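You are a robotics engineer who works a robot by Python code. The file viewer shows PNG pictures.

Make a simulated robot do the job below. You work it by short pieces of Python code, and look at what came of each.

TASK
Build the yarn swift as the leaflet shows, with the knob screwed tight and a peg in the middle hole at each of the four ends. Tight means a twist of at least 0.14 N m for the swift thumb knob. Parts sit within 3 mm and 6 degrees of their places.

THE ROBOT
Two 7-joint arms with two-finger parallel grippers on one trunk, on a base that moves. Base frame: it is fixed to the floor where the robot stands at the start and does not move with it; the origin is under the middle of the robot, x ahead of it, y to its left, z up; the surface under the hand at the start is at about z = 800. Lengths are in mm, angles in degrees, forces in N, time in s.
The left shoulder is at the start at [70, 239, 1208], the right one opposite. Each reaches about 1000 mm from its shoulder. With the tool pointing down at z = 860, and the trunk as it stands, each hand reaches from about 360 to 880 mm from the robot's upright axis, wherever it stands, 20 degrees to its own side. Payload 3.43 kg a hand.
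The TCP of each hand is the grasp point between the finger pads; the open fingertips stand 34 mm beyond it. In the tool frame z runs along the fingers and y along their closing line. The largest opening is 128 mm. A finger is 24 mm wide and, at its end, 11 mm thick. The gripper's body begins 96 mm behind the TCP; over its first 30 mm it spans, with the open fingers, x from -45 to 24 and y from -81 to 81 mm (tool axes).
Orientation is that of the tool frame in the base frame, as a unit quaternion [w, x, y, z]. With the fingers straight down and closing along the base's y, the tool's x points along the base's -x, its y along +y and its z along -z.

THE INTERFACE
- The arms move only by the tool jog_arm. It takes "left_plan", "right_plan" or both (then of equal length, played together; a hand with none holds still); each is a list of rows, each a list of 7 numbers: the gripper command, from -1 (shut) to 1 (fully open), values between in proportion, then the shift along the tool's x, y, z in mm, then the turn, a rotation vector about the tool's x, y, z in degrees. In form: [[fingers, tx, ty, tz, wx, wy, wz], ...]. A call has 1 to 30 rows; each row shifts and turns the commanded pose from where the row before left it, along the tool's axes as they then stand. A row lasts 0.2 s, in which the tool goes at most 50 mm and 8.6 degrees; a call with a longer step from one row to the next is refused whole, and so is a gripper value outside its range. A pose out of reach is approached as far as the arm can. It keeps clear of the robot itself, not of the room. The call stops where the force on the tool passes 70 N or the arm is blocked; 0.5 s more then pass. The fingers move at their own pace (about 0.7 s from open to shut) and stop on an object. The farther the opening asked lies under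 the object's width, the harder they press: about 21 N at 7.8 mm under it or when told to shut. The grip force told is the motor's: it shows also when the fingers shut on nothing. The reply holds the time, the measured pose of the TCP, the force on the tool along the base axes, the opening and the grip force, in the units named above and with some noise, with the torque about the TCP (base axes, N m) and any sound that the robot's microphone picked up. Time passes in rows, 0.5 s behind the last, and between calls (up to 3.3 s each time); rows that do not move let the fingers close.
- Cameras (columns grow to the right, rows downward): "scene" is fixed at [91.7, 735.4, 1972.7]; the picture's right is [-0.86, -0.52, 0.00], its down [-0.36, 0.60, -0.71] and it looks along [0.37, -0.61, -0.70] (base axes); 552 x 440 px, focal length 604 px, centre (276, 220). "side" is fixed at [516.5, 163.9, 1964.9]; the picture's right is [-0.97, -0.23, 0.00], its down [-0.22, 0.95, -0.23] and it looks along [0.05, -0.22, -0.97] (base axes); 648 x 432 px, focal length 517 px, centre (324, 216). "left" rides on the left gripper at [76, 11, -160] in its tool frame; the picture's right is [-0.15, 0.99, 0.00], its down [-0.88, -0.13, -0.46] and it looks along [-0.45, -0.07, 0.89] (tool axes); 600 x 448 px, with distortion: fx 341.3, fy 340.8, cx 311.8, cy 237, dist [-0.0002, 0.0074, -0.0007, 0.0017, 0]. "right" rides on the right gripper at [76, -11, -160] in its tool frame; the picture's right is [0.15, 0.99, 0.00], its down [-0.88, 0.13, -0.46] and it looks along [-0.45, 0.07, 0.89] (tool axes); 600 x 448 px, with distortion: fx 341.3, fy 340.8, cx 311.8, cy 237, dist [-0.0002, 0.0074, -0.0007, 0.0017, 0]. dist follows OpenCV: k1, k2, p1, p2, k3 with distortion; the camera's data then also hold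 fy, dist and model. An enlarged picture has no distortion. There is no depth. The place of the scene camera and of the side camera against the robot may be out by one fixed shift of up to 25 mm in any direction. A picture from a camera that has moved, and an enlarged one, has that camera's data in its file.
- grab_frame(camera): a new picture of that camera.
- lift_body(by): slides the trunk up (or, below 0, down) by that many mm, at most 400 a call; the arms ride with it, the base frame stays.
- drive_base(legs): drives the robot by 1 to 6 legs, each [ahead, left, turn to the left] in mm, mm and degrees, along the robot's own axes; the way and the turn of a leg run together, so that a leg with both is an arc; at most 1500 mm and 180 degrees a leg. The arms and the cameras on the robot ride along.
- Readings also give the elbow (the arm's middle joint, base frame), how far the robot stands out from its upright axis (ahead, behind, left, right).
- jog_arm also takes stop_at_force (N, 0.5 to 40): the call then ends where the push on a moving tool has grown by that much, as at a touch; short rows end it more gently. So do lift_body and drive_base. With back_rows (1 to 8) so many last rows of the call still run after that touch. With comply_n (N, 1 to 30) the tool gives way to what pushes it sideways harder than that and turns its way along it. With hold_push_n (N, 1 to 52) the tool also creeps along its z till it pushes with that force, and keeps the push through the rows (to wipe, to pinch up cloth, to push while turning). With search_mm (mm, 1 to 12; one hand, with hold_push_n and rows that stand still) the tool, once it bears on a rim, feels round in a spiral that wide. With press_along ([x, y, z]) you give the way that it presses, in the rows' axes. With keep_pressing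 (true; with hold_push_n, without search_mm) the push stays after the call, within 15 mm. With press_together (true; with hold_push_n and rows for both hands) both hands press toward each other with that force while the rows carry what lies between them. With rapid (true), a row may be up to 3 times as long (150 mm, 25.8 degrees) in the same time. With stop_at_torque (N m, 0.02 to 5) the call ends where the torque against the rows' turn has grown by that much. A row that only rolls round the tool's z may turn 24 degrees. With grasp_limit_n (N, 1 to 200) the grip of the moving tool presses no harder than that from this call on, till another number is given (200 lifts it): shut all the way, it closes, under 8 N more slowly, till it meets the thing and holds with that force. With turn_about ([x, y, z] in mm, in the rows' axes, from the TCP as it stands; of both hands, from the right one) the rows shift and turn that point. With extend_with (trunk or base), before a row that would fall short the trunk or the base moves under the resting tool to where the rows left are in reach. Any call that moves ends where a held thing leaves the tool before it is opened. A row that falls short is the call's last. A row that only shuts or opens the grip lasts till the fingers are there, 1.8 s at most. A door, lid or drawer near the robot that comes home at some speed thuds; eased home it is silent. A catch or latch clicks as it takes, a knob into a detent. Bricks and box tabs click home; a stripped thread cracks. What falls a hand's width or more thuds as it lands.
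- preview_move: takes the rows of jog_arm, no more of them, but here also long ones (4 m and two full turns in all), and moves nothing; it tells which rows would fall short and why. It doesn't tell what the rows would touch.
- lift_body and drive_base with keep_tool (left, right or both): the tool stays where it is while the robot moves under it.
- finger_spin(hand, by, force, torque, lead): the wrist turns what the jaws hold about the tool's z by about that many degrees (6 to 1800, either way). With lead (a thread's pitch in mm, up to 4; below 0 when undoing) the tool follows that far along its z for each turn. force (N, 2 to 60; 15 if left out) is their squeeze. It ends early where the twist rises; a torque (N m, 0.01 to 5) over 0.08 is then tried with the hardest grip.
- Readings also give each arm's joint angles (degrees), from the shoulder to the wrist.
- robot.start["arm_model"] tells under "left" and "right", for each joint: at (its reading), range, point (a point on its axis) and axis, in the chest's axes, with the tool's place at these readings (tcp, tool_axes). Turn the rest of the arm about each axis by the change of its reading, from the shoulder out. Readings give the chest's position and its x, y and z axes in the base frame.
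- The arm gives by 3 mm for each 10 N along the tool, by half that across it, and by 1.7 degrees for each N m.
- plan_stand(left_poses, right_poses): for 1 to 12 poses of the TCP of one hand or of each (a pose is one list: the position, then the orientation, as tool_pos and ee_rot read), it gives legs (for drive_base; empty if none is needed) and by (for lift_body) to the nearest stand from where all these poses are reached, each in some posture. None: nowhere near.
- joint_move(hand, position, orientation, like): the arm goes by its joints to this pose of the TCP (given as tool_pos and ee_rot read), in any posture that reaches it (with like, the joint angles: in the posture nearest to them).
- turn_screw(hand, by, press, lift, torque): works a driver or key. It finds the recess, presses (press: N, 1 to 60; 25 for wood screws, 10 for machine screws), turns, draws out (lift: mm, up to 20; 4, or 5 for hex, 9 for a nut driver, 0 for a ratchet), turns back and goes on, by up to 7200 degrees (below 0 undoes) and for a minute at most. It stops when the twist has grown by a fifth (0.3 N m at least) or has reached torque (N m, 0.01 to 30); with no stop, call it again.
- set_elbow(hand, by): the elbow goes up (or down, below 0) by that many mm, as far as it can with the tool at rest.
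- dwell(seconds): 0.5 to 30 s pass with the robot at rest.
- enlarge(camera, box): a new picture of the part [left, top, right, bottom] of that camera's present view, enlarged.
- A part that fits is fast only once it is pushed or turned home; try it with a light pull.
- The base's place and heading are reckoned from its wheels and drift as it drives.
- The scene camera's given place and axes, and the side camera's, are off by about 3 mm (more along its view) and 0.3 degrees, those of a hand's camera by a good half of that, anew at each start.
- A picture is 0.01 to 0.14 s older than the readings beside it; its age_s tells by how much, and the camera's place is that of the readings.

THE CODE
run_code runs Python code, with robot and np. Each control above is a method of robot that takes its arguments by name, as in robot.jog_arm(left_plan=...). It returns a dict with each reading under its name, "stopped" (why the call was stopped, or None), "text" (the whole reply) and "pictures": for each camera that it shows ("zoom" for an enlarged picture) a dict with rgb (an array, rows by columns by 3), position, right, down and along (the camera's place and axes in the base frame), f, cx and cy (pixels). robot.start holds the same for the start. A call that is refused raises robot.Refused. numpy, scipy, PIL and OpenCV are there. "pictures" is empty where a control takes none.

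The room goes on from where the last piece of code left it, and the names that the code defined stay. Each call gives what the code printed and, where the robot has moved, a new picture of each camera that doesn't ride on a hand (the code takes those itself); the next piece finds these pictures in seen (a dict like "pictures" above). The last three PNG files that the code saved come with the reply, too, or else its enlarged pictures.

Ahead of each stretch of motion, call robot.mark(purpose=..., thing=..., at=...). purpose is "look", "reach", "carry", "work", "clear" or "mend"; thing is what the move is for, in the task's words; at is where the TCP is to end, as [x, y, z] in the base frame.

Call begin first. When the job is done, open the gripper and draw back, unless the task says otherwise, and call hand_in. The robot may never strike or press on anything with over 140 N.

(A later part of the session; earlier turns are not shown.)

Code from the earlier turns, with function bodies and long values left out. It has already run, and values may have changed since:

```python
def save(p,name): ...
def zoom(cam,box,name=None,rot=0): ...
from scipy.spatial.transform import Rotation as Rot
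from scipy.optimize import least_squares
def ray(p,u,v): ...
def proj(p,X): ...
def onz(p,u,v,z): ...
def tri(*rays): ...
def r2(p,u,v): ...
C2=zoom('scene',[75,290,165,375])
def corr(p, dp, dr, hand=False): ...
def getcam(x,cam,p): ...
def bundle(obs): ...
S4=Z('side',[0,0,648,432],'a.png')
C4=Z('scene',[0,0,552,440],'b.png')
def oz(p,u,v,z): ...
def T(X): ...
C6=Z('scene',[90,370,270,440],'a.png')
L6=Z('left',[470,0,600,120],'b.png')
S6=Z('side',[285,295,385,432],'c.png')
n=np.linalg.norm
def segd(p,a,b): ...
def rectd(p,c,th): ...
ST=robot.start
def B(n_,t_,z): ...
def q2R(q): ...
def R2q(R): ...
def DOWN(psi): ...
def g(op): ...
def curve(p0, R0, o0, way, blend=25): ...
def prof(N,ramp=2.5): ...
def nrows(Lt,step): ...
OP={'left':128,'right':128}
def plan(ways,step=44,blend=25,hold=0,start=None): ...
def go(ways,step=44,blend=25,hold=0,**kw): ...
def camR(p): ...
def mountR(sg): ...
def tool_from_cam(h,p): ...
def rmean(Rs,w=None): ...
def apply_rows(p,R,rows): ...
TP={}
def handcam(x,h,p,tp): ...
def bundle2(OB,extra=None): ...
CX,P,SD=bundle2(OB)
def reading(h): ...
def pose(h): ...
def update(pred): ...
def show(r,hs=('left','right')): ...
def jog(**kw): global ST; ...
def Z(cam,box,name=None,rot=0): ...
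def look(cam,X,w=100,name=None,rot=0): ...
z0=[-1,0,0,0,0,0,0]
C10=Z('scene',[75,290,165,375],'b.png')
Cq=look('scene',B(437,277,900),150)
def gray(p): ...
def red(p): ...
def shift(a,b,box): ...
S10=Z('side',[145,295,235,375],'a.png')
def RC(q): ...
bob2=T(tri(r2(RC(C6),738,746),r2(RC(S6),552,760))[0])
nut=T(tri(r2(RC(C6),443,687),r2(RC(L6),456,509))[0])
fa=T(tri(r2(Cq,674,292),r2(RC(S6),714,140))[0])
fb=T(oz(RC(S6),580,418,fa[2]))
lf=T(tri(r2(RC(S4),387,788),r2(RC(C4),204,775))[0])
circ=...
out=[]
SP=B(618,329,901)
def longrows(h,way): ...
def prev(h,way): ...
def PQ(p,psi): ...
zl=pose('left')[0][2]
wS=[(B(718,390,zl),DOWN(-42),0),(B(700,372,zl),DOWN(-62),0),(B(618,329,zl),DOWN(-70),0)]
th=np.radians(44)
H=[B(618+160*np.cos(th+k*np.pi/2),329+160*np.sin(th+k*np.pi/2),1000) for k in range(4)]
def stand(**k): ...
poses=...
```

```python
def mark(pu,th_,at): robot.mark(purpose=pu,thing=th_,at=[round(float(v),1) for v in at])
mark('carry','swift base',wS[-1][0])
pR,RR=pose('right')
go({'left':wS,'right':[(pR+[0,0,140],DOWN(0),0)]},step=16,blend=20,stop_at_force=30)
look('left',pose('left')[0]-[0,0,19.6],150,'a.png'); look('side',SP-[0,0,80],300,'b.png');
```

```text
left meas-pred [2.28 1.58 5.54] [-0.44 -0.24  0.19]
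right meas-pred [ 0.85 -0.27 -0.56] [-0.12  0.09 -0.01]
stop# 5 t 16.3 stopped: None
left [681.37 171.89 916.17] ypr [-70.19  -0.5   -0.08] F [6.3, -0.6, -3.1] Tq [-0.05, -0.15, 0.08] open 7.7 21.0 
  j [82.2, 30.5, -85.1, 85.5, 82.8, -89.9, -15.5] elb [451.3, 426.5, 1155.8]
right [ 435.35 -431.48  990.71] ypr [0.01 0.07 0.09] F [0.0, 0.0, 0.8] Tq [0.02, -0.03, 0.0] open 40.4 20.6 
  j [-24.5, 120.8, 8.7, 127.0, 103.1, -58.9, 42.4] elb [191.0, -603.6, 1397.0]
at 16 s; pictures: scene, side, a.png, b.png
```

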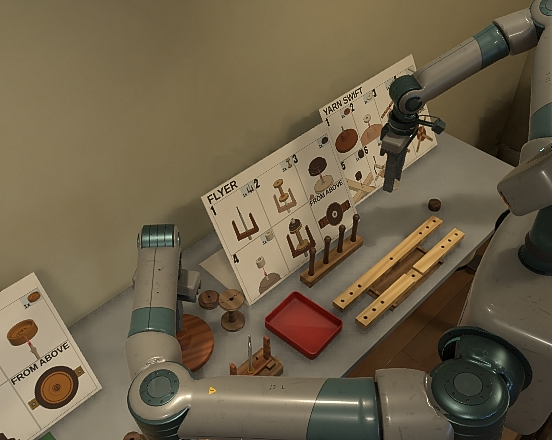

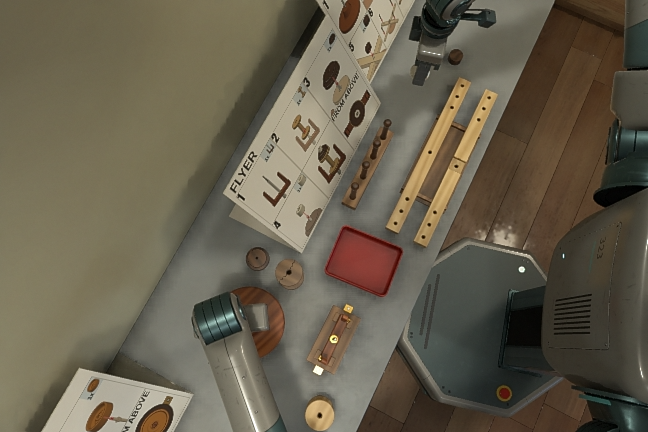

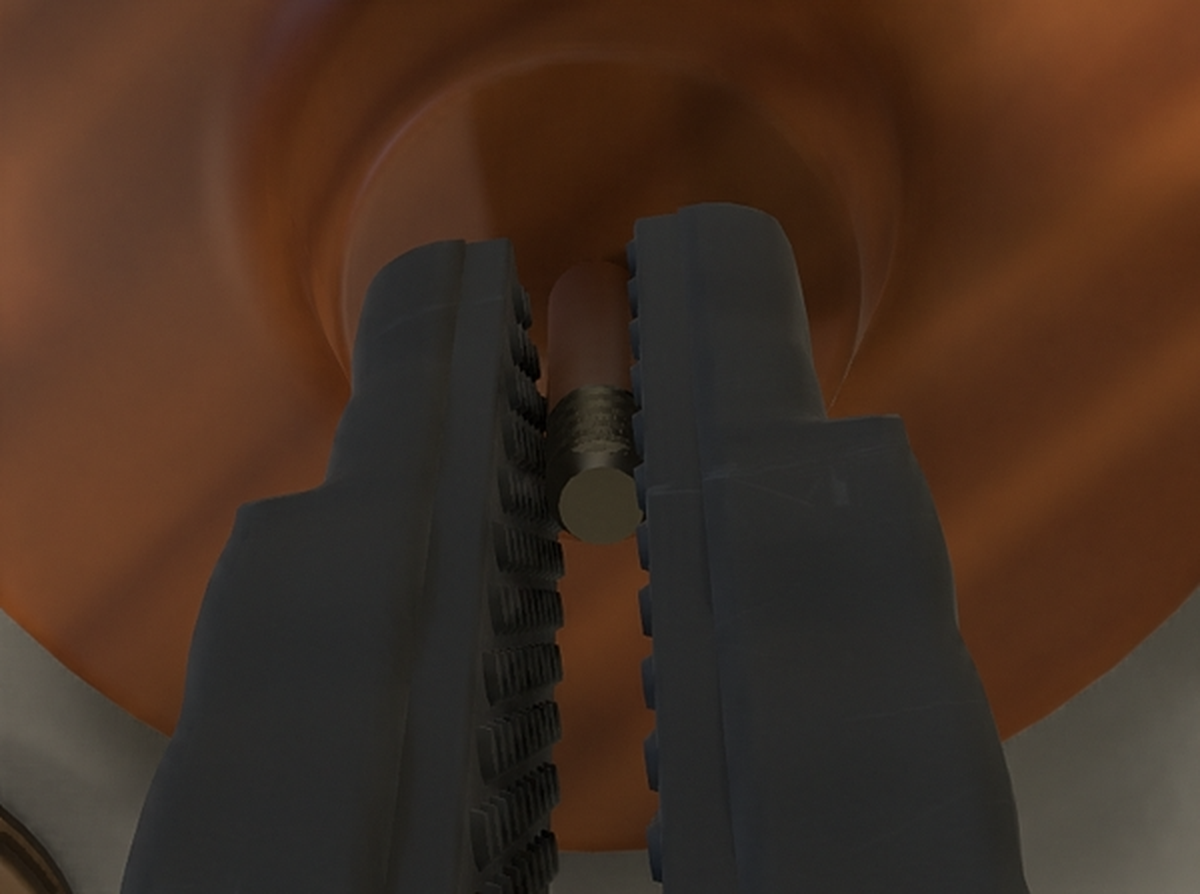

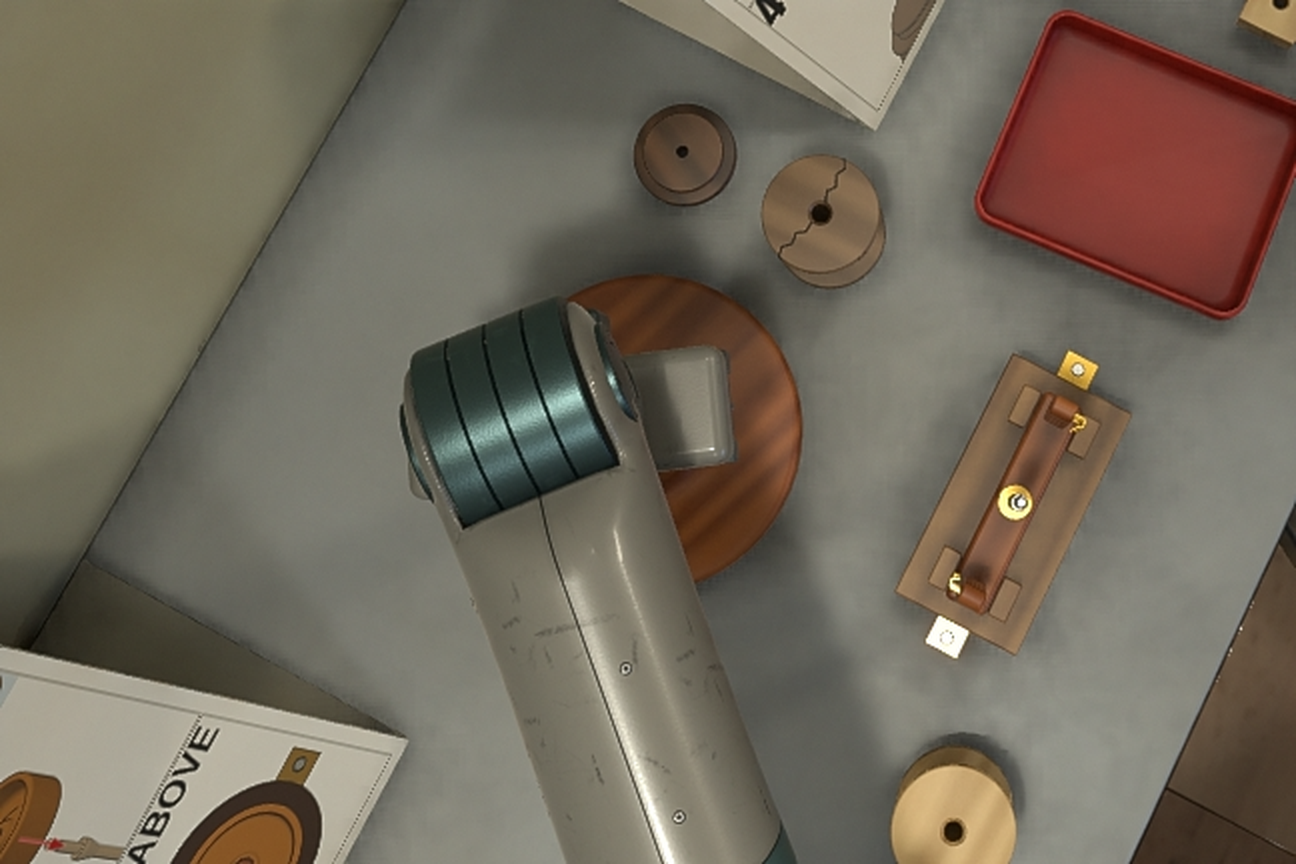

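```python
pL,RL=pose('left'); pR,RR=pose('right')
OP['left']=30
w={'left':[(pL+[0,0,90],RL,70),([470,370,1150],DOWN(-10),128)],'right':[([549,-107,1005],DOWN(30),0)]}
pl=plan(w,blend=50)
pl['left_plan']=[[g(30),0,0,0,0,0,0]]+pl['left_plan']; pl['right_plan']=[z0]+pl['right_plan']
print(len(pl['left_plan']),robot.preview_move(**pl)['text'])
mark('clear','swift base',[470,370,1150])
jog(**pl)
Z('left',[0,0,600,448],'a.png'); S11=look('side',SP,70,'b.png'); C11=look('scene',SP-[0,0,20],70,'c.png')
```

```text
14 right hand would fall short: row 12, 13, 14 (row 12: joint 1, 2 at its end (1 is at the shoulder); short by 18.0 mm and 2.0 degrees; another posture of the arm reaches the last pose; with extend_with the robot looks for a place from which the rows are in reach)
left meas-pred [ 19.54 -18.64 -12.08] [0.02 0.45 6.15]
right meas-pred [-15.32 -41.71  -2.06] [-0.09 -0.13  3.99]
stop# 6 t 21.5 stopped: None
left [ 489.54  351.36 1137.92] ypr [-16.15   0.44   0.08] F [1.3, 0.8, 0.2] Tq [-0.03, 0.0, 0.0] open 122.9 0.1 
  j [104.4, 62.3, -80.1, 117.0, 106.9, -107.0, 41.6] elb [290.1, 603.2, 1270.5]
right [ 533.68 -148.71 1002.94] ypr [26.01 -0.07  0.14] F [0.1, -0.5, -0.1] Tq [0.01, 0.02, 0.0] open 40.4 21.3 
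  j [-66.3, 146.4, 64.2, 115.8, 102.9, -70.9, 49.6] elb [415.6, -451.7, 1342.9]
right hand out of reach, approached as far as the arm can : row 12 (row 12: joint 1, 2 at its end (1 is at the shoulder); short by 18.0 mm and 2.0 degrees)
at 21 s; pictures: scene, side, a.png, b.png, c.png
```

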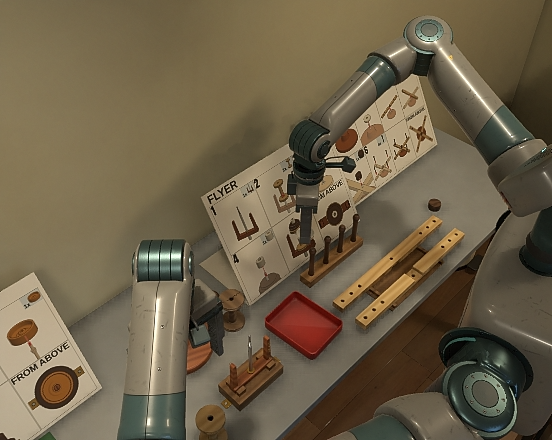

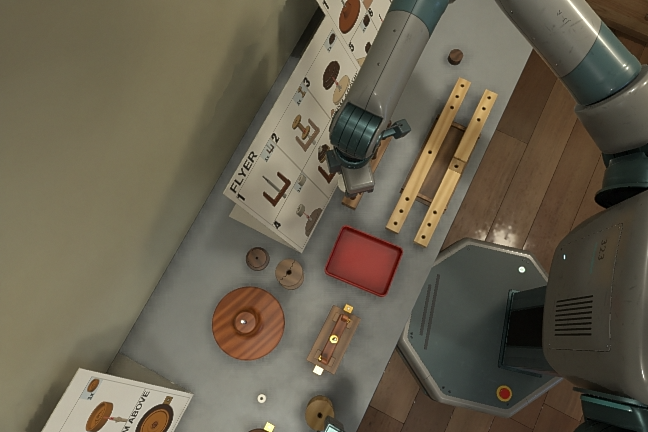

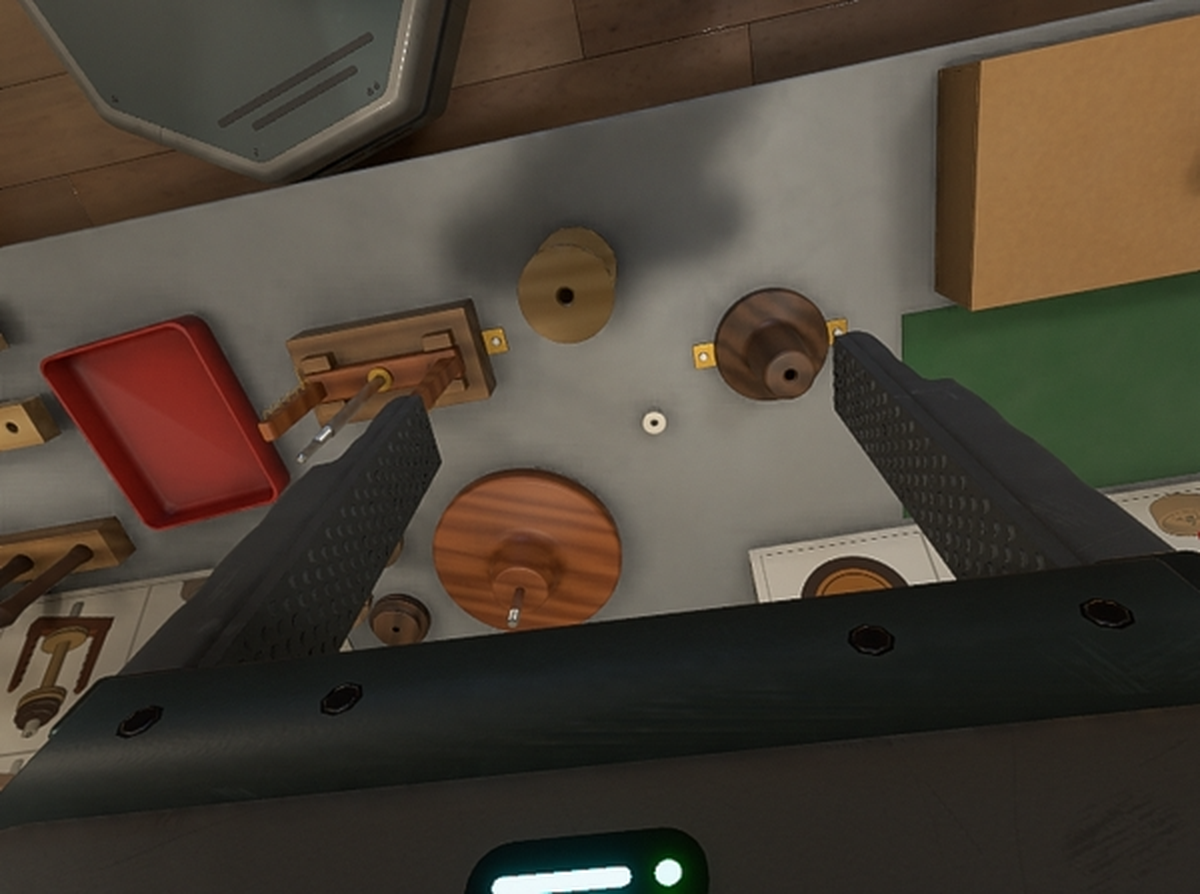

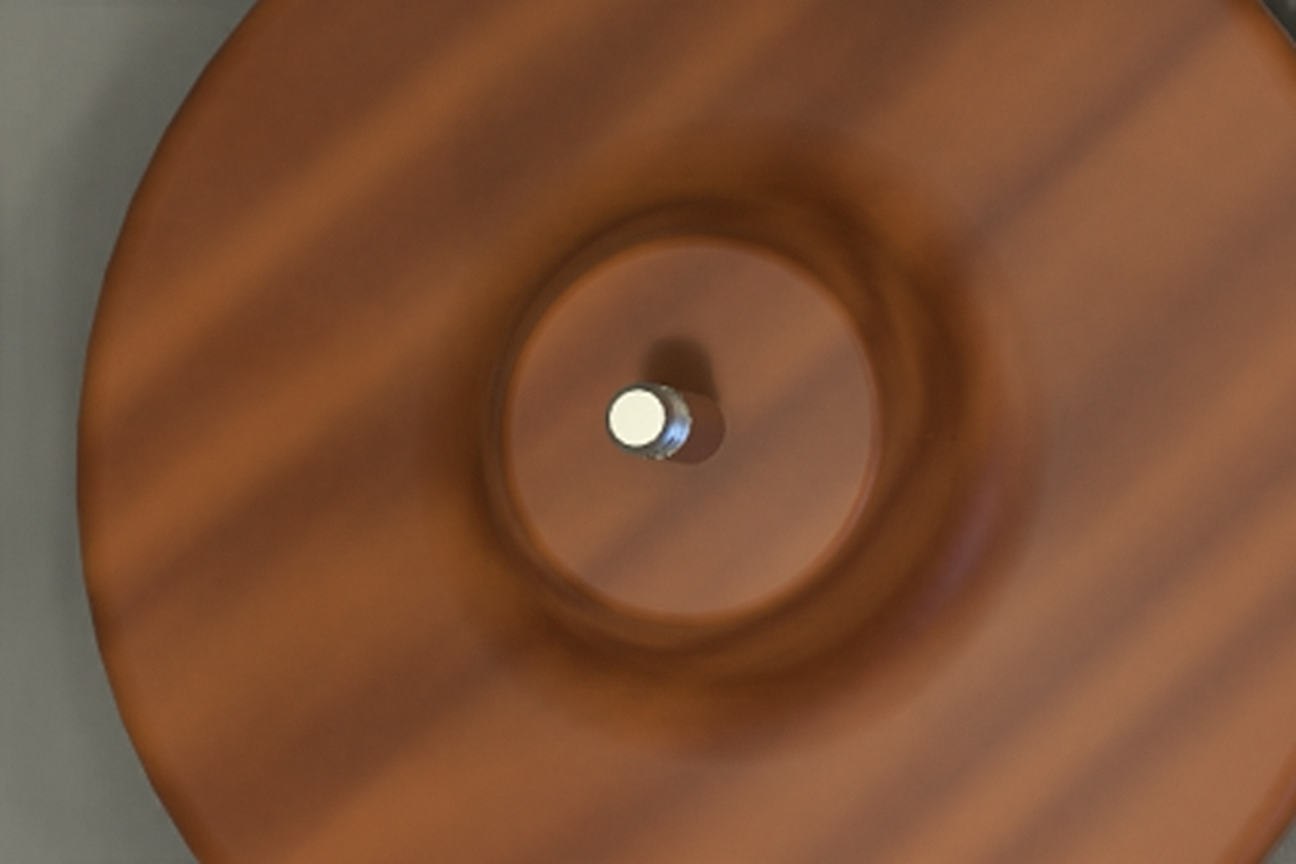

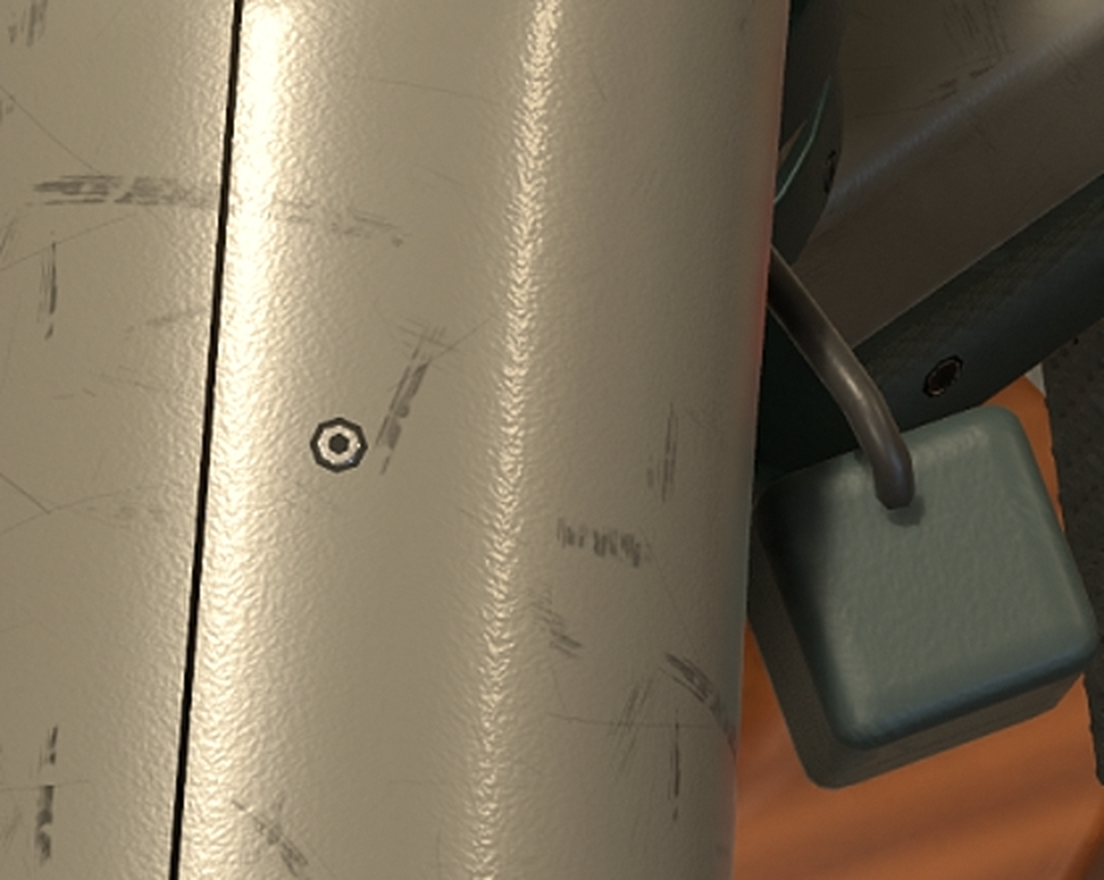

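```python
AM=robot.start['arm_model']
def fk(h,q,chest=None):
    m=AM[h]; R=np.eye(3); t=np.zeros(3); pts=[]
    for i in range(7):
        p=np.array(m['point'][i]); a=np.array(m['axis'][i]); a=a/n(a)
        pts.append(R@p+t)
        Ri=Rot.from_rotvec(a*np.radians(q[i]-m['at'][i])).as_matrix()
        t=R@(p-Ri@p)+t; R=R@Ri
    tcp=R@np.array(m['tcp'])+t; Rt=R@np.array(m['tool_axes']).T
    cp,cR=chest if chest is not None else (np.array(ST['chest position']),np.array(ST['chest axes']).T)
    return cp+cR@tcp,Rot.from_matrix(cR@Rt),np.array([cp+cR@p for p in pts])
q0=np.array(ST['right_joint angles']); a=fk('right',q0); print(a[0],(a[1]*DOWN(0).inv()).as_euler('zyx',degrees=True),a[2][3])
LO,HI=np.array(AM['right']['range']).T
def ik(h,p,R,qi,chest=None,wq=0.02,elz=None):
    def res(q):
        a=fk(h,q,chest); r=np.r_[a[0]-p,np.degrees((a[1].inv()*R).as_rotvec())*5,(q-qi)*wq]
        return np.r_[r,(a[2][3][2]-elz)*.05] if elz else r
    s=least_squares(res,np.clip(qi,LO+.1,HI-.1),bounds=(LO,HI)); return s.x,n(s.fun[:6])
def chestat(x,y,hd,dz=0):
    Rz=Rot.from_euler('z',hd,degrees=True).as_matrix(); return np.array([x,y,0])+Rz@[6,-2,1208+dz],Rz@np.array(ST['chest axes']).T
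ch=chestat(130,277,0)
qs,e=ik('right',pose('right')[0],pose('right')[1],np.array([-30,120,10,127,103,-58,42.]),ch); print(qs,e)
for elz in(1200,1300,1380):
    qe,e=ik('right',np.array([679,170,1005.]),DOWN(30),np.array([100,30,-100,100,100,-80,50.]),ch,elz=elz); print(qe,e)
    for f in np.linspace(0,1,9):
        a=fk('right',qs+f*(qe-qs),ch); print('  ',T(a[0]),np.degrees(np.arccos(-a[1].apply([0,0,1])[2])).round(),a[2][3])
print(ST['chest position'],ST['trunk travel left (down, up)'])
print('tip',oz(S11,637,418,901.3),T(oz(S11,637,418,901.3)),oz(S11,691,428,860.6))
```

```text
[ 528.56 -147.29 1006.24] [26.02 -0.27  0.01] [ 416.54 -449.85 1344.91]
[-19.64 116.37   7.94 131.65 100.97 -63.7   19.5 ] 0.004364162830687081
[ 88.22  30.57 -82.47 110.19  90.87 -96.65  49.57] 0.0028362613976811012
   [ 553.79  -15.66 1002.94] 0.0 [ 296.96 -344.39 1381.71]
   [554.58 -46.19 988.09] 6.0 [ 245.8  -375.75 1319.15]
   [556.94 -41.52 959.78] 13.0 [ 228.9  -390.39 1241.94]
   [566.38  -3.07 931.85] 19.0 [ 249.1  -387.75 1166.26]
   [581.07  60.78 916.27] 24.0 [ 302.04 -368.17 1107.88]
   [595.5  137.47 918.44] 25.0 [ 377.14 -332.76 1079.07]
   [605.53 213.85 936.87] 22.0 [ 459.77 -283.4  1086.35]
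   [611.56 279.51 966.75] 13.0 [ 534.17 -222.5  1129.43]
   [ 617.99  328.68 1005.  ] 0.0 [ 586.45 -152.86 1201.55]
[ 104.69   29.7  -104.47  110.19   99.72  -79.03   47.94] 0.0010559970860859382
   [ 553.79  -15.66 1002.94] 0.0 [ 296.96 -344.39 1381.71]
   [553.17 -41.78 985.78] 8.0 [ 241.54 -376.38 1318.41]
   [556.25 -26.05 955.75] 17.0 [ 226.51 -390.74 1239.15]
   [567.01  27.18 930.04] 26.0 [ 254.32 -386.99 1164.84]
   [580.24 104.44 920.6 ] 31.0 [ 317.49 -365.73 1114.99]
   [589.02 187.63 928.79] 32.0 [ 400.51 -328.56 1103.21]
   [592.47 259.53 948.07] 27.0 [ 483.75 -277.85 1134.37]
   [598.39 308.18 972.46] 16.0 [ 547.96 -216.46 1203.97]
   [ 617.99  328.68 1005.  ] 0.0 [ 578.34 -147.46 1299.68]
[ 117.39   24.83 -122.07  110.19  108.51  -64.25   44.04] 0.003635953075485524
   [ 553.79  -15.66 1002.94] 0.0 [ 296.96 -344.39 1381.71]
   [551.11 -35.69 982.04] 11.0 [ 238.11 -377.87 1313.89]
   [554.49  -6.5  950.12] 22.0 [ 226.79 -391.31 1229.22]
   [565.1   63.42 927.85] 32.0 [ 264.56 -384.34 1154.22]
   [573.82 154.36 925.56] 39.0 [ 339.56 -358.05 1112.36]
   [573.67 242.36 938.64] 39.0 [ 430.21 -314.83 1117.82]
   [570.07 307.01 955.59] 32.0 [ 511.38 -257.89 1172.28]
   [579.88 336.57 972.89] 19.0 [ 560.92 -190.85 1265.34]
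   [ 617.99  328.68 1005.  ] 0.0 [ 564.68 -117.29 1377.93]
[4.0, 0.3, 1206.7] [-686.0, 254.0]
tip [681.3  169.87 901.3 ] [620.26 329.1  901.3 ] [681.21 169.73 860.6 ]
at 21 s; pictures: none, as the robot has not moved
```

```python
def do(fn,**kw):
    global ST
    r=fn(**kw); ST=r; update({}); show(r); print('robot',r['robot x, y, heading'],'chest',r['chest position']); return r
mark('carry','washer',[681,170,897])
do(robot.lift_body,by=80)
r=do(robot.drive_base,legs=[[131,277,0]],keep_tool='right')
```

```text
stop# 7 t 23.1 stopped: None
left [ 489.38  350.97 1216.65] ypr [-16.12   0.43   0.04] F [0.7, 0.0, -0.3] Tq [0.03, 0.0, 0.0] open 122.9 0.0 
  j [104.4, 62.3, -80.0, 117.0, 107.0, -107.1, 41.7] elb [285.8, 604.1, 1347.7]
right [ 532.82 -148.35 1083.16] ypr [26.   -0.01  0.13] F [0.3, 0.5, -0.6] Tq [0.01, -0.03, -0.02] open 40.4 21.2 
  j [-66.1, 146.4, 64.1, 115.9, 103.1, -70.9, 49.7] elb [417.4, -449.9, 1423.8]
robot [-1.3, 0.9, -0.1] chest [4.8, 1.0, 1285.4]
stop# 8 t 29.9 stopped: None
left [ 622.94  623.35 1216.95] ypr [-16.3    0.4    0.13] F [-0.1, -0.8, 0.1] Tq [-0.01, 0.02, -0.01] open 122.9 0.0 
  j [104.4, 62.2, -80.0, 116.8, 107.0, -107.1, 41.6] elb [422.9, 876.1, 1348.4]
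right [ 533.06 -153.45 1084.32] ypr [25.79 -0.04  0.16] F [-0.1, -0.1, -0.6] Tq [0.0, 0.0, -0.01] open 40.4 21.5 
  j [-50.5, 98.7, 53.4, 132.1, 95.8, -88.0, 22.9] elb [279.1, -385.2, 1333.7]
robot [131.8, 274.1, -0.2] chest [137.4, 274.3, 1285.7]
at 30 s; pictures: scene, side
```

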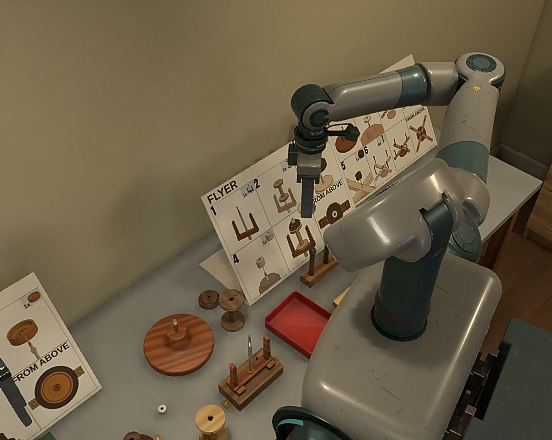

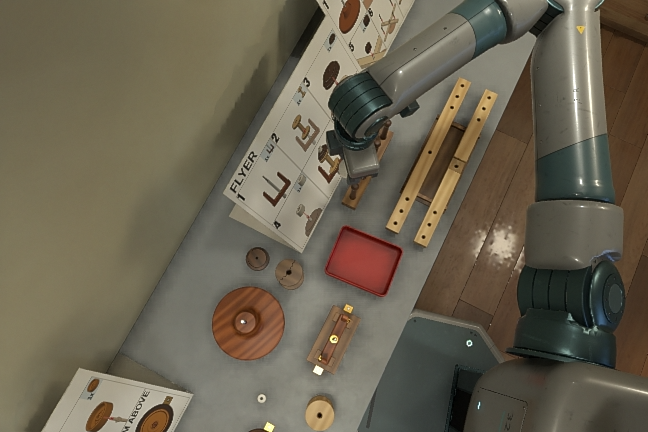

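```python
qs=np.array(ST['right_joint angles'])
for ze,elz in((1040,1280),(1000,1280),(1040,1340)):
    qe,e=ik('right',np.array([681,170,ze]),DOWN(30),np.array([100,30,-100,100,100,-80,50.]),None,elz=elz); print(qe,e)
    for f in np.linspace(0,1,9):
        a=fk('right',qs+f*(qe-qs)); print('  ',T(a[0]),np.degrees(np.arccos(-a[1].apply([0,0,1])[2])).round(),a[2][3])
print(prev('right',[([681,170,1000],DOWN(30),0)]))
C11=look('scene',[681,170,880],70,'a.png'); R13=Z('right',[0,0,600,448],'b.png')
```

```text
[ 89.18  30.56 -90.63 110.06  89.05 -89.23  49.33] 0.0020536869976523404
   [ 551.2   -19.56 1086.29] 0.0 [ 282.79 -383.56 1329.46]
   [ 546.98  -54.48 1065.26] 5.0 [ 233.78 -392.28 1289.21]
   [ 545.83  -49.91 1030.08] 12.0 [ 216.41 -389.23 1227.81]
   [554.46  -4.84 995.49] 20.0 [ 237.32 -373.96 1163.3 ]
   [569.81  71.13 975.95] 27.0 [ 293.86 -346.89 1114.89]
   [583.51 160.46 976.72] 29.0 [ 374.65 -309.3  1098.27]
   [591.08 243.16 992.22] 25.0 [ 462.52 -263.15 1121.96]
   [ 598.51  302.58 1013.5 ] 16.0 [ 538.62 -210.8  1185.69]
   [ 619.93  329.16 1040.  ] 0.0 [ 586.64 -154.7  1281.04]
[ 89.72  30.12 -97.71 109.57  87.19 -82.66  49.46] 0.0019001082979257036
   [ 551.2   -19.56 1086.29] 0.0 [ 282.79 -383.56 1329.46]
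   [ 546.84  -53.38 1060.74] 5.0 [ 233.58 -392.3  1288.41]
   [ 545.48  -46.35 1021.02] 13.0 [ 216.36 -388.99 1226.07]
   [553.4    2.57 982.38] 21.0 [ 237.8  -373.17 1160.82]
   [566.98  82.81 959.32] 28.0 [ 295.06 -345.35 1112.12]
   [577.85 175.03 956.22] 30.0 [ 376.47 -306.99 1095.74]
   [582.96 257.35 966.2 ] 26.0 [ 464.57 -260.29 1120.05]
   [591.3  311.94 980.13] 16.0 [ 540.46 -207.79 1184.53]
   [ 619.93  329.16 1000.  ] 0.0 [ 587.94 -152.04 1280.62]
[  98.99   29.49 -103.73  110.06   94.34  -78.63   49.01] 0.0014400812398106407
   [ 551.2   -19.56 1086.29] 0.0 [ 282.79 -383.56 1329.46]
   [ 546.24  -48.94 1063.14] 6.0 [ 233.24 -392.33 1288.14]
   [ 546.15  -35.15 1027.  ] 15.0 [ 218.56 -388.72 1224.77]
   [555.98  21.27 994.86] 25.0 [ 245.56 -372.28 1160.39]
   [569.77 107.22 980.9 ] 32.0 [ 309.69 -343.6  1116.83]
   [577.92 200.99 986.63] 33.0 [ 396.27 -304.35 1110.78]
   [ 579.24  279.46 1001.87] 29.0 [ 484.64 -256.89 1149.61]
   [ 586.83  325.05 1017.41] 17.0 [ 553.55 -203.98 1230.08]
   [ 619.93  329.16 1040.  ] 0.0 [ 586.1  -148.22 1339.93]
right hand would fall short: row 1 (row 1: joint 1, 2 at its end (1 is at the shoulder); short by 78.0 mm and 1.0 degrees; another posture of the arm reaches the last pose; with extend_with the robot looks for a place from which the rows are in reach)
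at 30 s; pictures: scene, side, a.png, b.png
```

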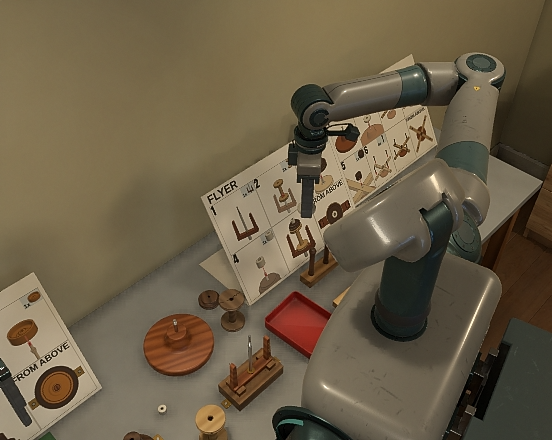

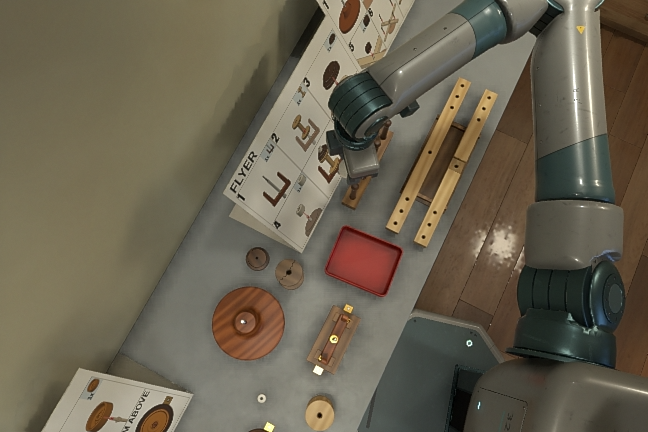

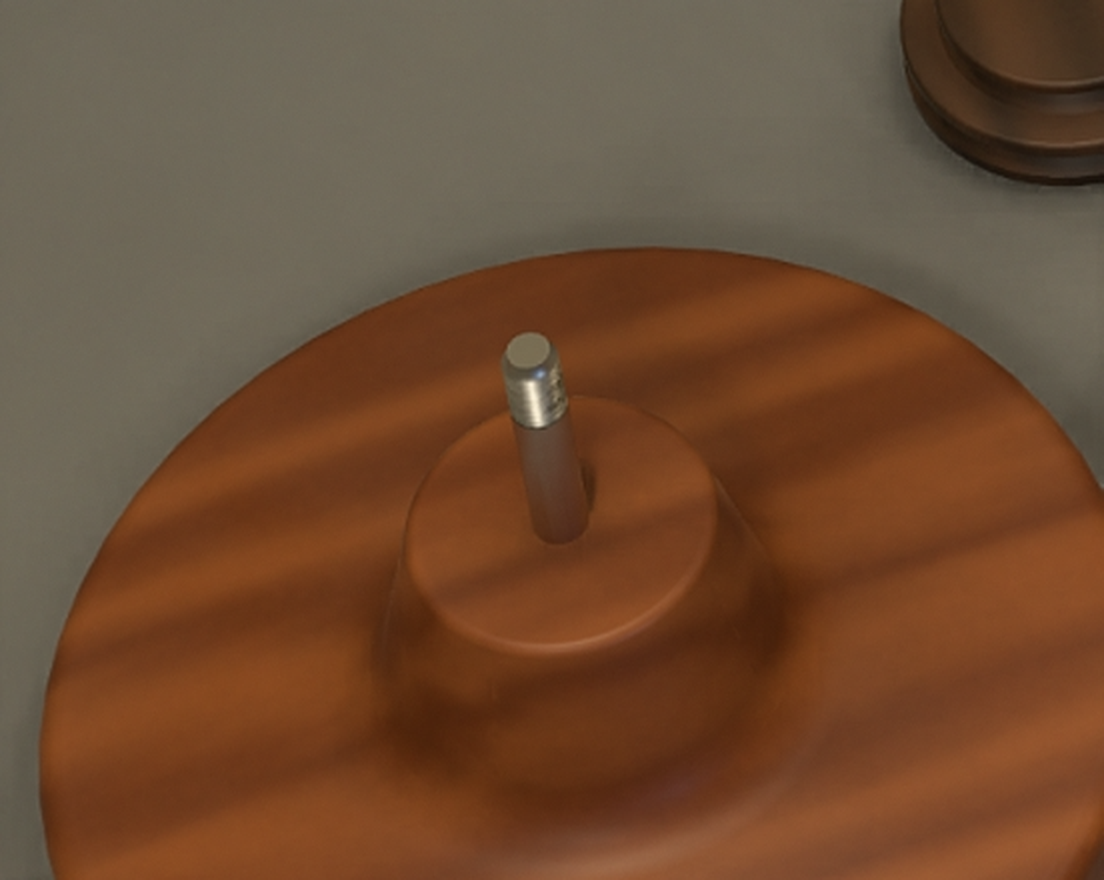

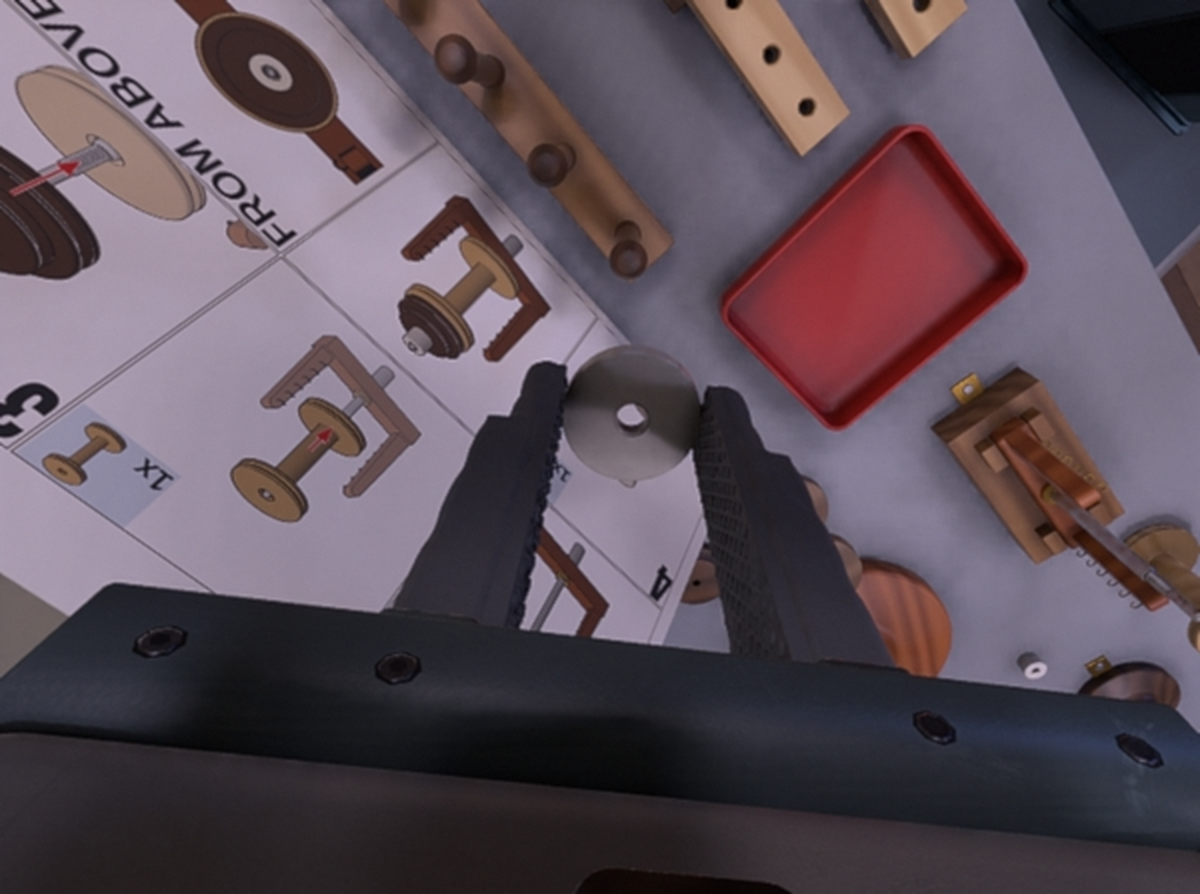

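```python
print('tip',tri(r2(S11,637,418),r2(C11,528,350)))
qe,e=ik('right',np.array([681,170,1002]),DOWN(30),np.array([100,30,-100,100,100,-80,50.]),None,elz=1310)
r=do(robot.joint_move,hand='right',position=[681,170,1002],orientation=[float(v) for v in R2q(DOWN(30))],like=[float(v) for v in qe])
R14=look('right',[681,170,915],160,'a.png'); R15=Z('right',[0,0,600,448],'b.png'); C12=look('scene',[681,170,935],80,'c.png')
print(proj(R14,[681.3,169.9,901.3])*2)
```

```text
tip (array([681.29, 169.91, 901.77]), [0.07, 0.07])
Traceback (most recent call last):
  File "code30", line 4, in <module>
    r=do(robot.joint_move,hand='right',position=[681,170,1002],orientation=[float(v) for v in R2q(DOWN(30))],like=[float(v) for v in qe])
  File "code28", line 4, in do
    r=fn(**kw); ST=r; update({}); show(r); print('robot',r['robot x, y, heading'],'chest',r['chest position']); return r
Refused: it found no way there; nothing moved
at 30 s; pictures: scene, side
```

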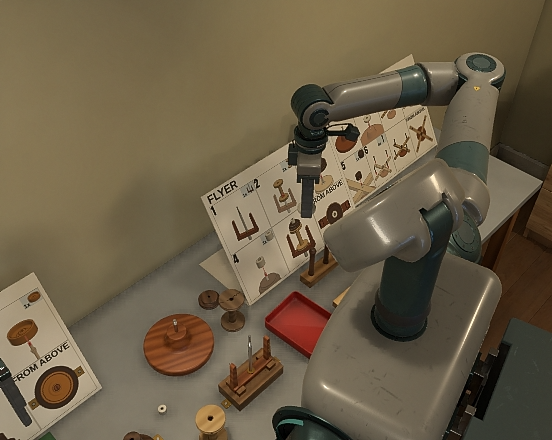

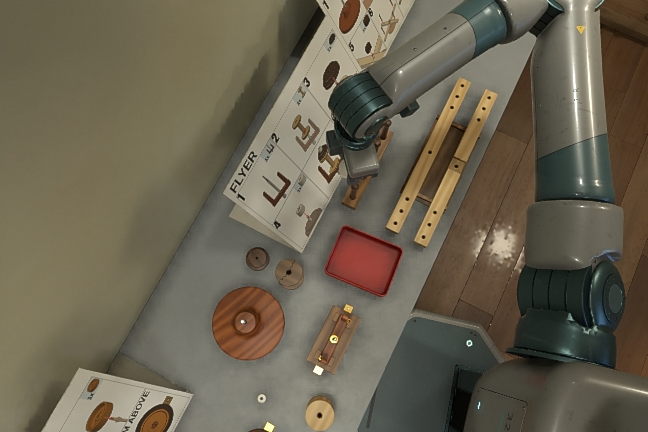

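```python
def jpath(qs,qe):
    A=[fk('right',qs+f*(qe-qs)) for f in np.linspace(0,1,21)]
    Pp=np.array([a[0] for a in A]); tilt=max(np.degrees(np.arccos(min(1,-a[1].apply([0,0,1])[2]))) for a in A)
    return round(min(Pp[0,2],Pp[-1,2])-Pp[:,2].min()),round(Pp[:,2].min()),round(tilt),round(max(segd(p,Pp[0],Pp[-1]) for p in Pp))
for ze in(1002,985,970):
  for elz in(1150,1220,1280,1340,1400,1450):
    qe,e=ik('right',np.array([681,170,ze]),DOWN(30),np.array([100,30,-100,100,100,-80,50.]),None,elz=elz); print(ze,elz,qe,jpath(qs,qe))
```

```text
1002 1150 [  68.4    27.86  -68.72  109.61   75.17 -106.01   45.91] (65, 937, 22, 125)
1002 1220 [ 79.8   30.27 -84.15 109.61  82.   -93.54  48.46] (54, 948, 26, 111)
1002 1280 [ 89.69  30.16 -97.36 109.61  87.28 -82.99  49.44] (46, 956, 30, 101)
1002 1340 [  99.37   28.06 -110.46  109.61   92.7   -72.19   49.45] (38, 964, 35, 92)
1002 1400 [ 108.59   23.84 -123.46  109.61   99.01  -60.71   48.17] (31, 971, 41, 85)
1002 1450 [ 115.85   18.35 -134.46  109.61  106.04  -50.16   45.33] (24, 978, 48, 124)
985 1150 [  68.5    28.44  -71.56  109.23   74.47 -103.13   45.74] (57, 928, 22, 127)
985 1220 [ 80.02  30.34 -87.12 109.23  81.23 -90.75  48.42] (45, 940, 26, 112)
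985 1280 [  89.92   29.78 -100.38  109.23   86.54  -80.16   49.56] (37, 948, 30, 102)
985 1340 [  99.52   27.21 -113.5   109.23   92.05  -69.23   49.7 ] (29, 956, 36, 93)
985 1400 [ 108.61   22.43 -126.54  109.23   98.6   -57.45   48.48] (21, 964, 43, 92)
985 1450 [ 115.74   16.34 -137.69  109.23  106.2   -46.46   45.42] (21, 964, 50, 139)
970 1150 [  68.62   28.85  -74.07  108.79   73.85 -100.62   45.62] (50, 920, 22, 129)
970 1220 [ 80.22  30.3  -89.73 108.79  80.57 -88.28  48.42] (39, 931, 26, 114)
970 1280 [  90.11   29.34 -103.05  108.79   85.91  -77.65   49.69] (30, 940, 31, 102)
970 1340 [  99.64   26.33 -116.2   108.79   91.53  -66.56   49.95] (21, 949, 37, 93)
970 1400 [ 108.6    21.03 -129.32  108.79   98.34  -54.48   48.76] (16, 954, 44, 102)
970 1450 [ 115.62   14.34 -140.65  108.79  106.59  -43.02   45.4 ] (22, 948, 51, 154)
at 30 s; pictures: none, as the robot has not moved
```

```python
ok=False
for ze,elz in((975,1330),(975,1270),(985,1390)):
    qe,e=ik('right',np.array([681,170,ze]),DOWN(30),np.array([100,30,-100,100,100,-80,50.]),None,elz=elz)
    try:
        r=do(robot.joint_move,hand='right',position=[681,170,ze],orientation=[float(v) for v in R2q(DOWN(30))],like=[float(v) for v in qe]); ok=True; break
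    except robot.Refused as ex: print(ze,elz,ex)
if ok:
    R14=look('right',[681,170,915],160,'a.png'); R15=Z('right',[0,0,600,448],'b.png'); C12=look('scene',[681,170,925],80,'c.png')
    print(proj(R14,[681.3,169.9,901.3])*2)
```

```text
975 1330 it found no way there; nothing moved
975 1270 it found no way there; nothing moved
985 1390 it found no way there; nothing moved
at 30 s; pictures: scene, side
```

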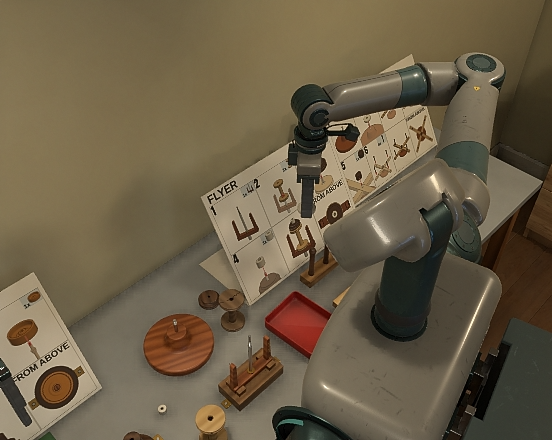

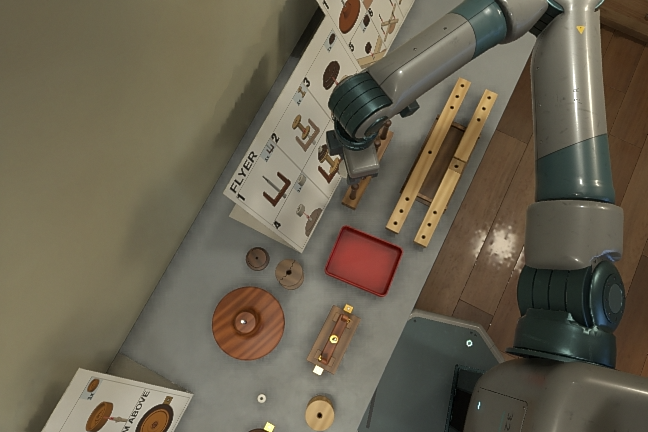

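```python
cands=[]
for pe,psi in(([681,170,1084],30),([681,170,1140],30),([620,20,1084],28),([580,-80,1084],27),([533,-153,1084],26),([580,-80,1050],27),([620,20,1040],28)):
  for elz in(1280,1340,1400,1450):
    qe,e=ik('right',np.array(pe),DOWN(psi),np.array([100,50,-100,110,100,-80,40.]),None,elz=elz); jp=jpath(qs,qe); print(pe,elz,qe,jp); cands.append((pe,psi,qe,jp))
```

```text
[681, 170, 1084] 1280 [ 88.61  30.23 -82.85 109.85  91.13 -96.45  49.43] (92, 992, 28, 93)
[681, 170, 1084] 1340 [ 98.47  30.32 -96.   109.85  96.37 -85.91  48.74] (86, 998, 32, 87)
[681, 170, 1084] 1400 [ 108.23   28.42 -109.15  109.85  102.05  -75.24   46.99] (81, 1003, 37, 82)
[681, 170, 1084] 1450 [ 116.1    25.19 -120.12  109.85  107.69  -65.98   44.38] (77, 1007, 42, 80)
[681, 170, 1140] 1280 [  87.92   28.59  -72.9   108.47   93.51 -105.82   49.92] (74, 1012, 28, 89)
[681, 170, 1140] 1340 [ 97.73  30.17 -86.2  108.47  98.88 -95.1   48.74] (68, 1019, 31, 84)
[681, 170, 1140] 1400 [107.73  29.72 -99.67 108.47 104.45 -84.56  46.57] (64, 1022, 35, 80)
[681, 170, 1140] 1450 [ 115.98   27.74 -110.96  108.47  109.75  -75.66   43.8 ] (61, 1025, 40, 79)
[620, 20, 1084] 1280 [ 88.02  53.   -81.64 124.86  92.98 -96.22  43.75] (55, 1029, 17, 58)
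[620, 20, 1084] 1340 [101.9   52.92 -99.45 124.86  95.99 -85.99  42.95] (56, 1028, 21, 61)
[620, 20, 1084] 1400 [ 114.96   50.27 -116.56  124.86   99.32  -75.59   41.54] (59, 1025, 26, 66)
[620, 20, 1084] 1450 [ 124.41   46.16 -129.66  124.86  102.65  -66.52   39.68] (61, 1023, 30, 81)
[580, -80, 1084] 1280 [ 87.    69.04 -80.33 128.98  93.58 -96.01  32.85] (32, 1052, 9, 39)
[580, -80, 1084] 1340 [ 109.33   68.49 -107.38  128.98   95.94  -86.16   32.03] (39, 1045, 13, 45)
[580, -80, 1084] 1400 [ 127.78   64.35 -130.81  128.98   98.63  -75.91   30.71] (49, 1035, 18, 61)
[580, -80, 1084] 1450 [ 138.3    58.69 -145.87  128.98  101.39  -66.8    29.02] (57, 1027, 24, 95)
[533, -153, 1084] 1280 [ 85.95  82.43 -79.37 131.5   94.07 -95.31  23.03] (11, 1073, 3, 44)
[533, -153, 1084] 1340 [ 131.23   80.64 -129.24  131.5    95.75  -87.14   22.33] (23, 1061, 7, 40)
[533, -153, 1084] 1400 [ 146.07   77.43 -147.    131.49   96.88  -81.99   21.77] (32, 1052, 10, 44)
[533, -153, 1084] 1450 [ 146.04   77.37 -147.    131.48   96.9   -81.96   21.79] (32, 1052, 10, 44)
[580, -80, 1050] 1280 [ 88.11  69.4  -87.87 129.24  89.79 -90.69  32.64] (20, 1030, 10, 48)
[580, -80, 1050] 1340 [ 109.94   67.81 -114.44  129.23   92.15  -80.79   32.47] (27, 1023, 14, 50)
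[580, -80, 1050] 1400 [ 126.75   62.78 -136.35  129.23   94.81  -70.26   31.81] (36, 1014, 19, 65)
[580, -80, 1050] 1450 [ 133.95   58.29 -147.    129.23   96.77  -63.3    31.05] (42, 1008, 23, 94)
[620, 20, 1040] 1280 [ 88.91  53.35 -90.5  125.08  88.75 -89.23  43.55] (36, 1004, 18, 67)
[620, 20, 1040] 1340 [ 102.54   52.   -108.07  125.08   91.76  -78.94   43.51] (36, 1004, 22, 65)
[620, 20, 1040] 1400 [ 114.74   48.12 -124.45  125.08   95.09  -68.22   42.84] (38, 1002, 27, 66)
[620, 20, 1040] 1450 [ 123.27   42.99 -136.85  125.08   98.49  -58.62   41.56] (39, 1001, 33, 98)
at 30 s; pictures: none, as the robot has not moved
```

```python
ok=False
for pe,psi,elz in(([620,20,1040],28,1300),([580,-80,1055],27,1290),([545,-130,1078],26,1285)):
    qe,e=ik('right',np.array(pe),DOWN(psi),np.array([100,50,-100,110,100,-80,40.]),None,elz=elz)
    try:
        r=do(robot.joint_move,hand='right',position=pe,orientation=[float(v) for v in R2q(DOWN(psi))],like=[float(v) for v in qe]); ok=True; break
    except robot.Refused as ex: print(pe,ex)
if ok: print(prev('right',[([681,170,975],DOWN(30),0)]))
```

```text
[620, 20, 1040] it found no way there; nothing moved
[580, -80, 1055] it found no way there; nothing moved
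[545, -130, 1078] it found no way there; nothing moved
at 30 s; pictures: scene, side
```

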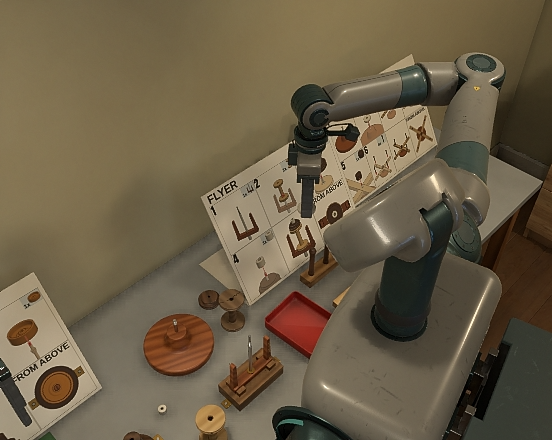

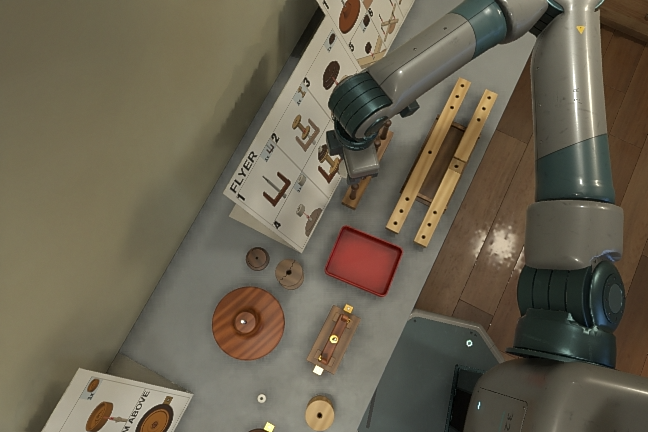

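```python
ok=False
for pe,psi in(([681,170,1060],30),([681,170,1000],30),([681,170,1130],30)):
    try:
        r=do(robot.joint_move,hand='right',position=pe,orientation=[float(v) for v in R2q(DOWN(psi))]); ok=True; break
    except robot.Refused as ex: print(pe,ex)
print(R2q(DOWN(26)),ST['right_ee_rot'])
if ok: print(prev('right',[([681,170,975],DOWN(30),0)]))
```

```text
[681, 170, 1060] it found no way there; nothing moved
[681, 170, 1000] it found no way there; nothing moved
[681, 170, 1130] it found no way there; nothing moved
[np.float64(5.966295905121187e-17), np.float64(-0.224951054343865), np.float64(0.9743700647852352), np.float64(1.3774279433351828e-17)] [0.001, -0.223, 0.975, 0.001]
at 30 s; pictures: scene, side
```

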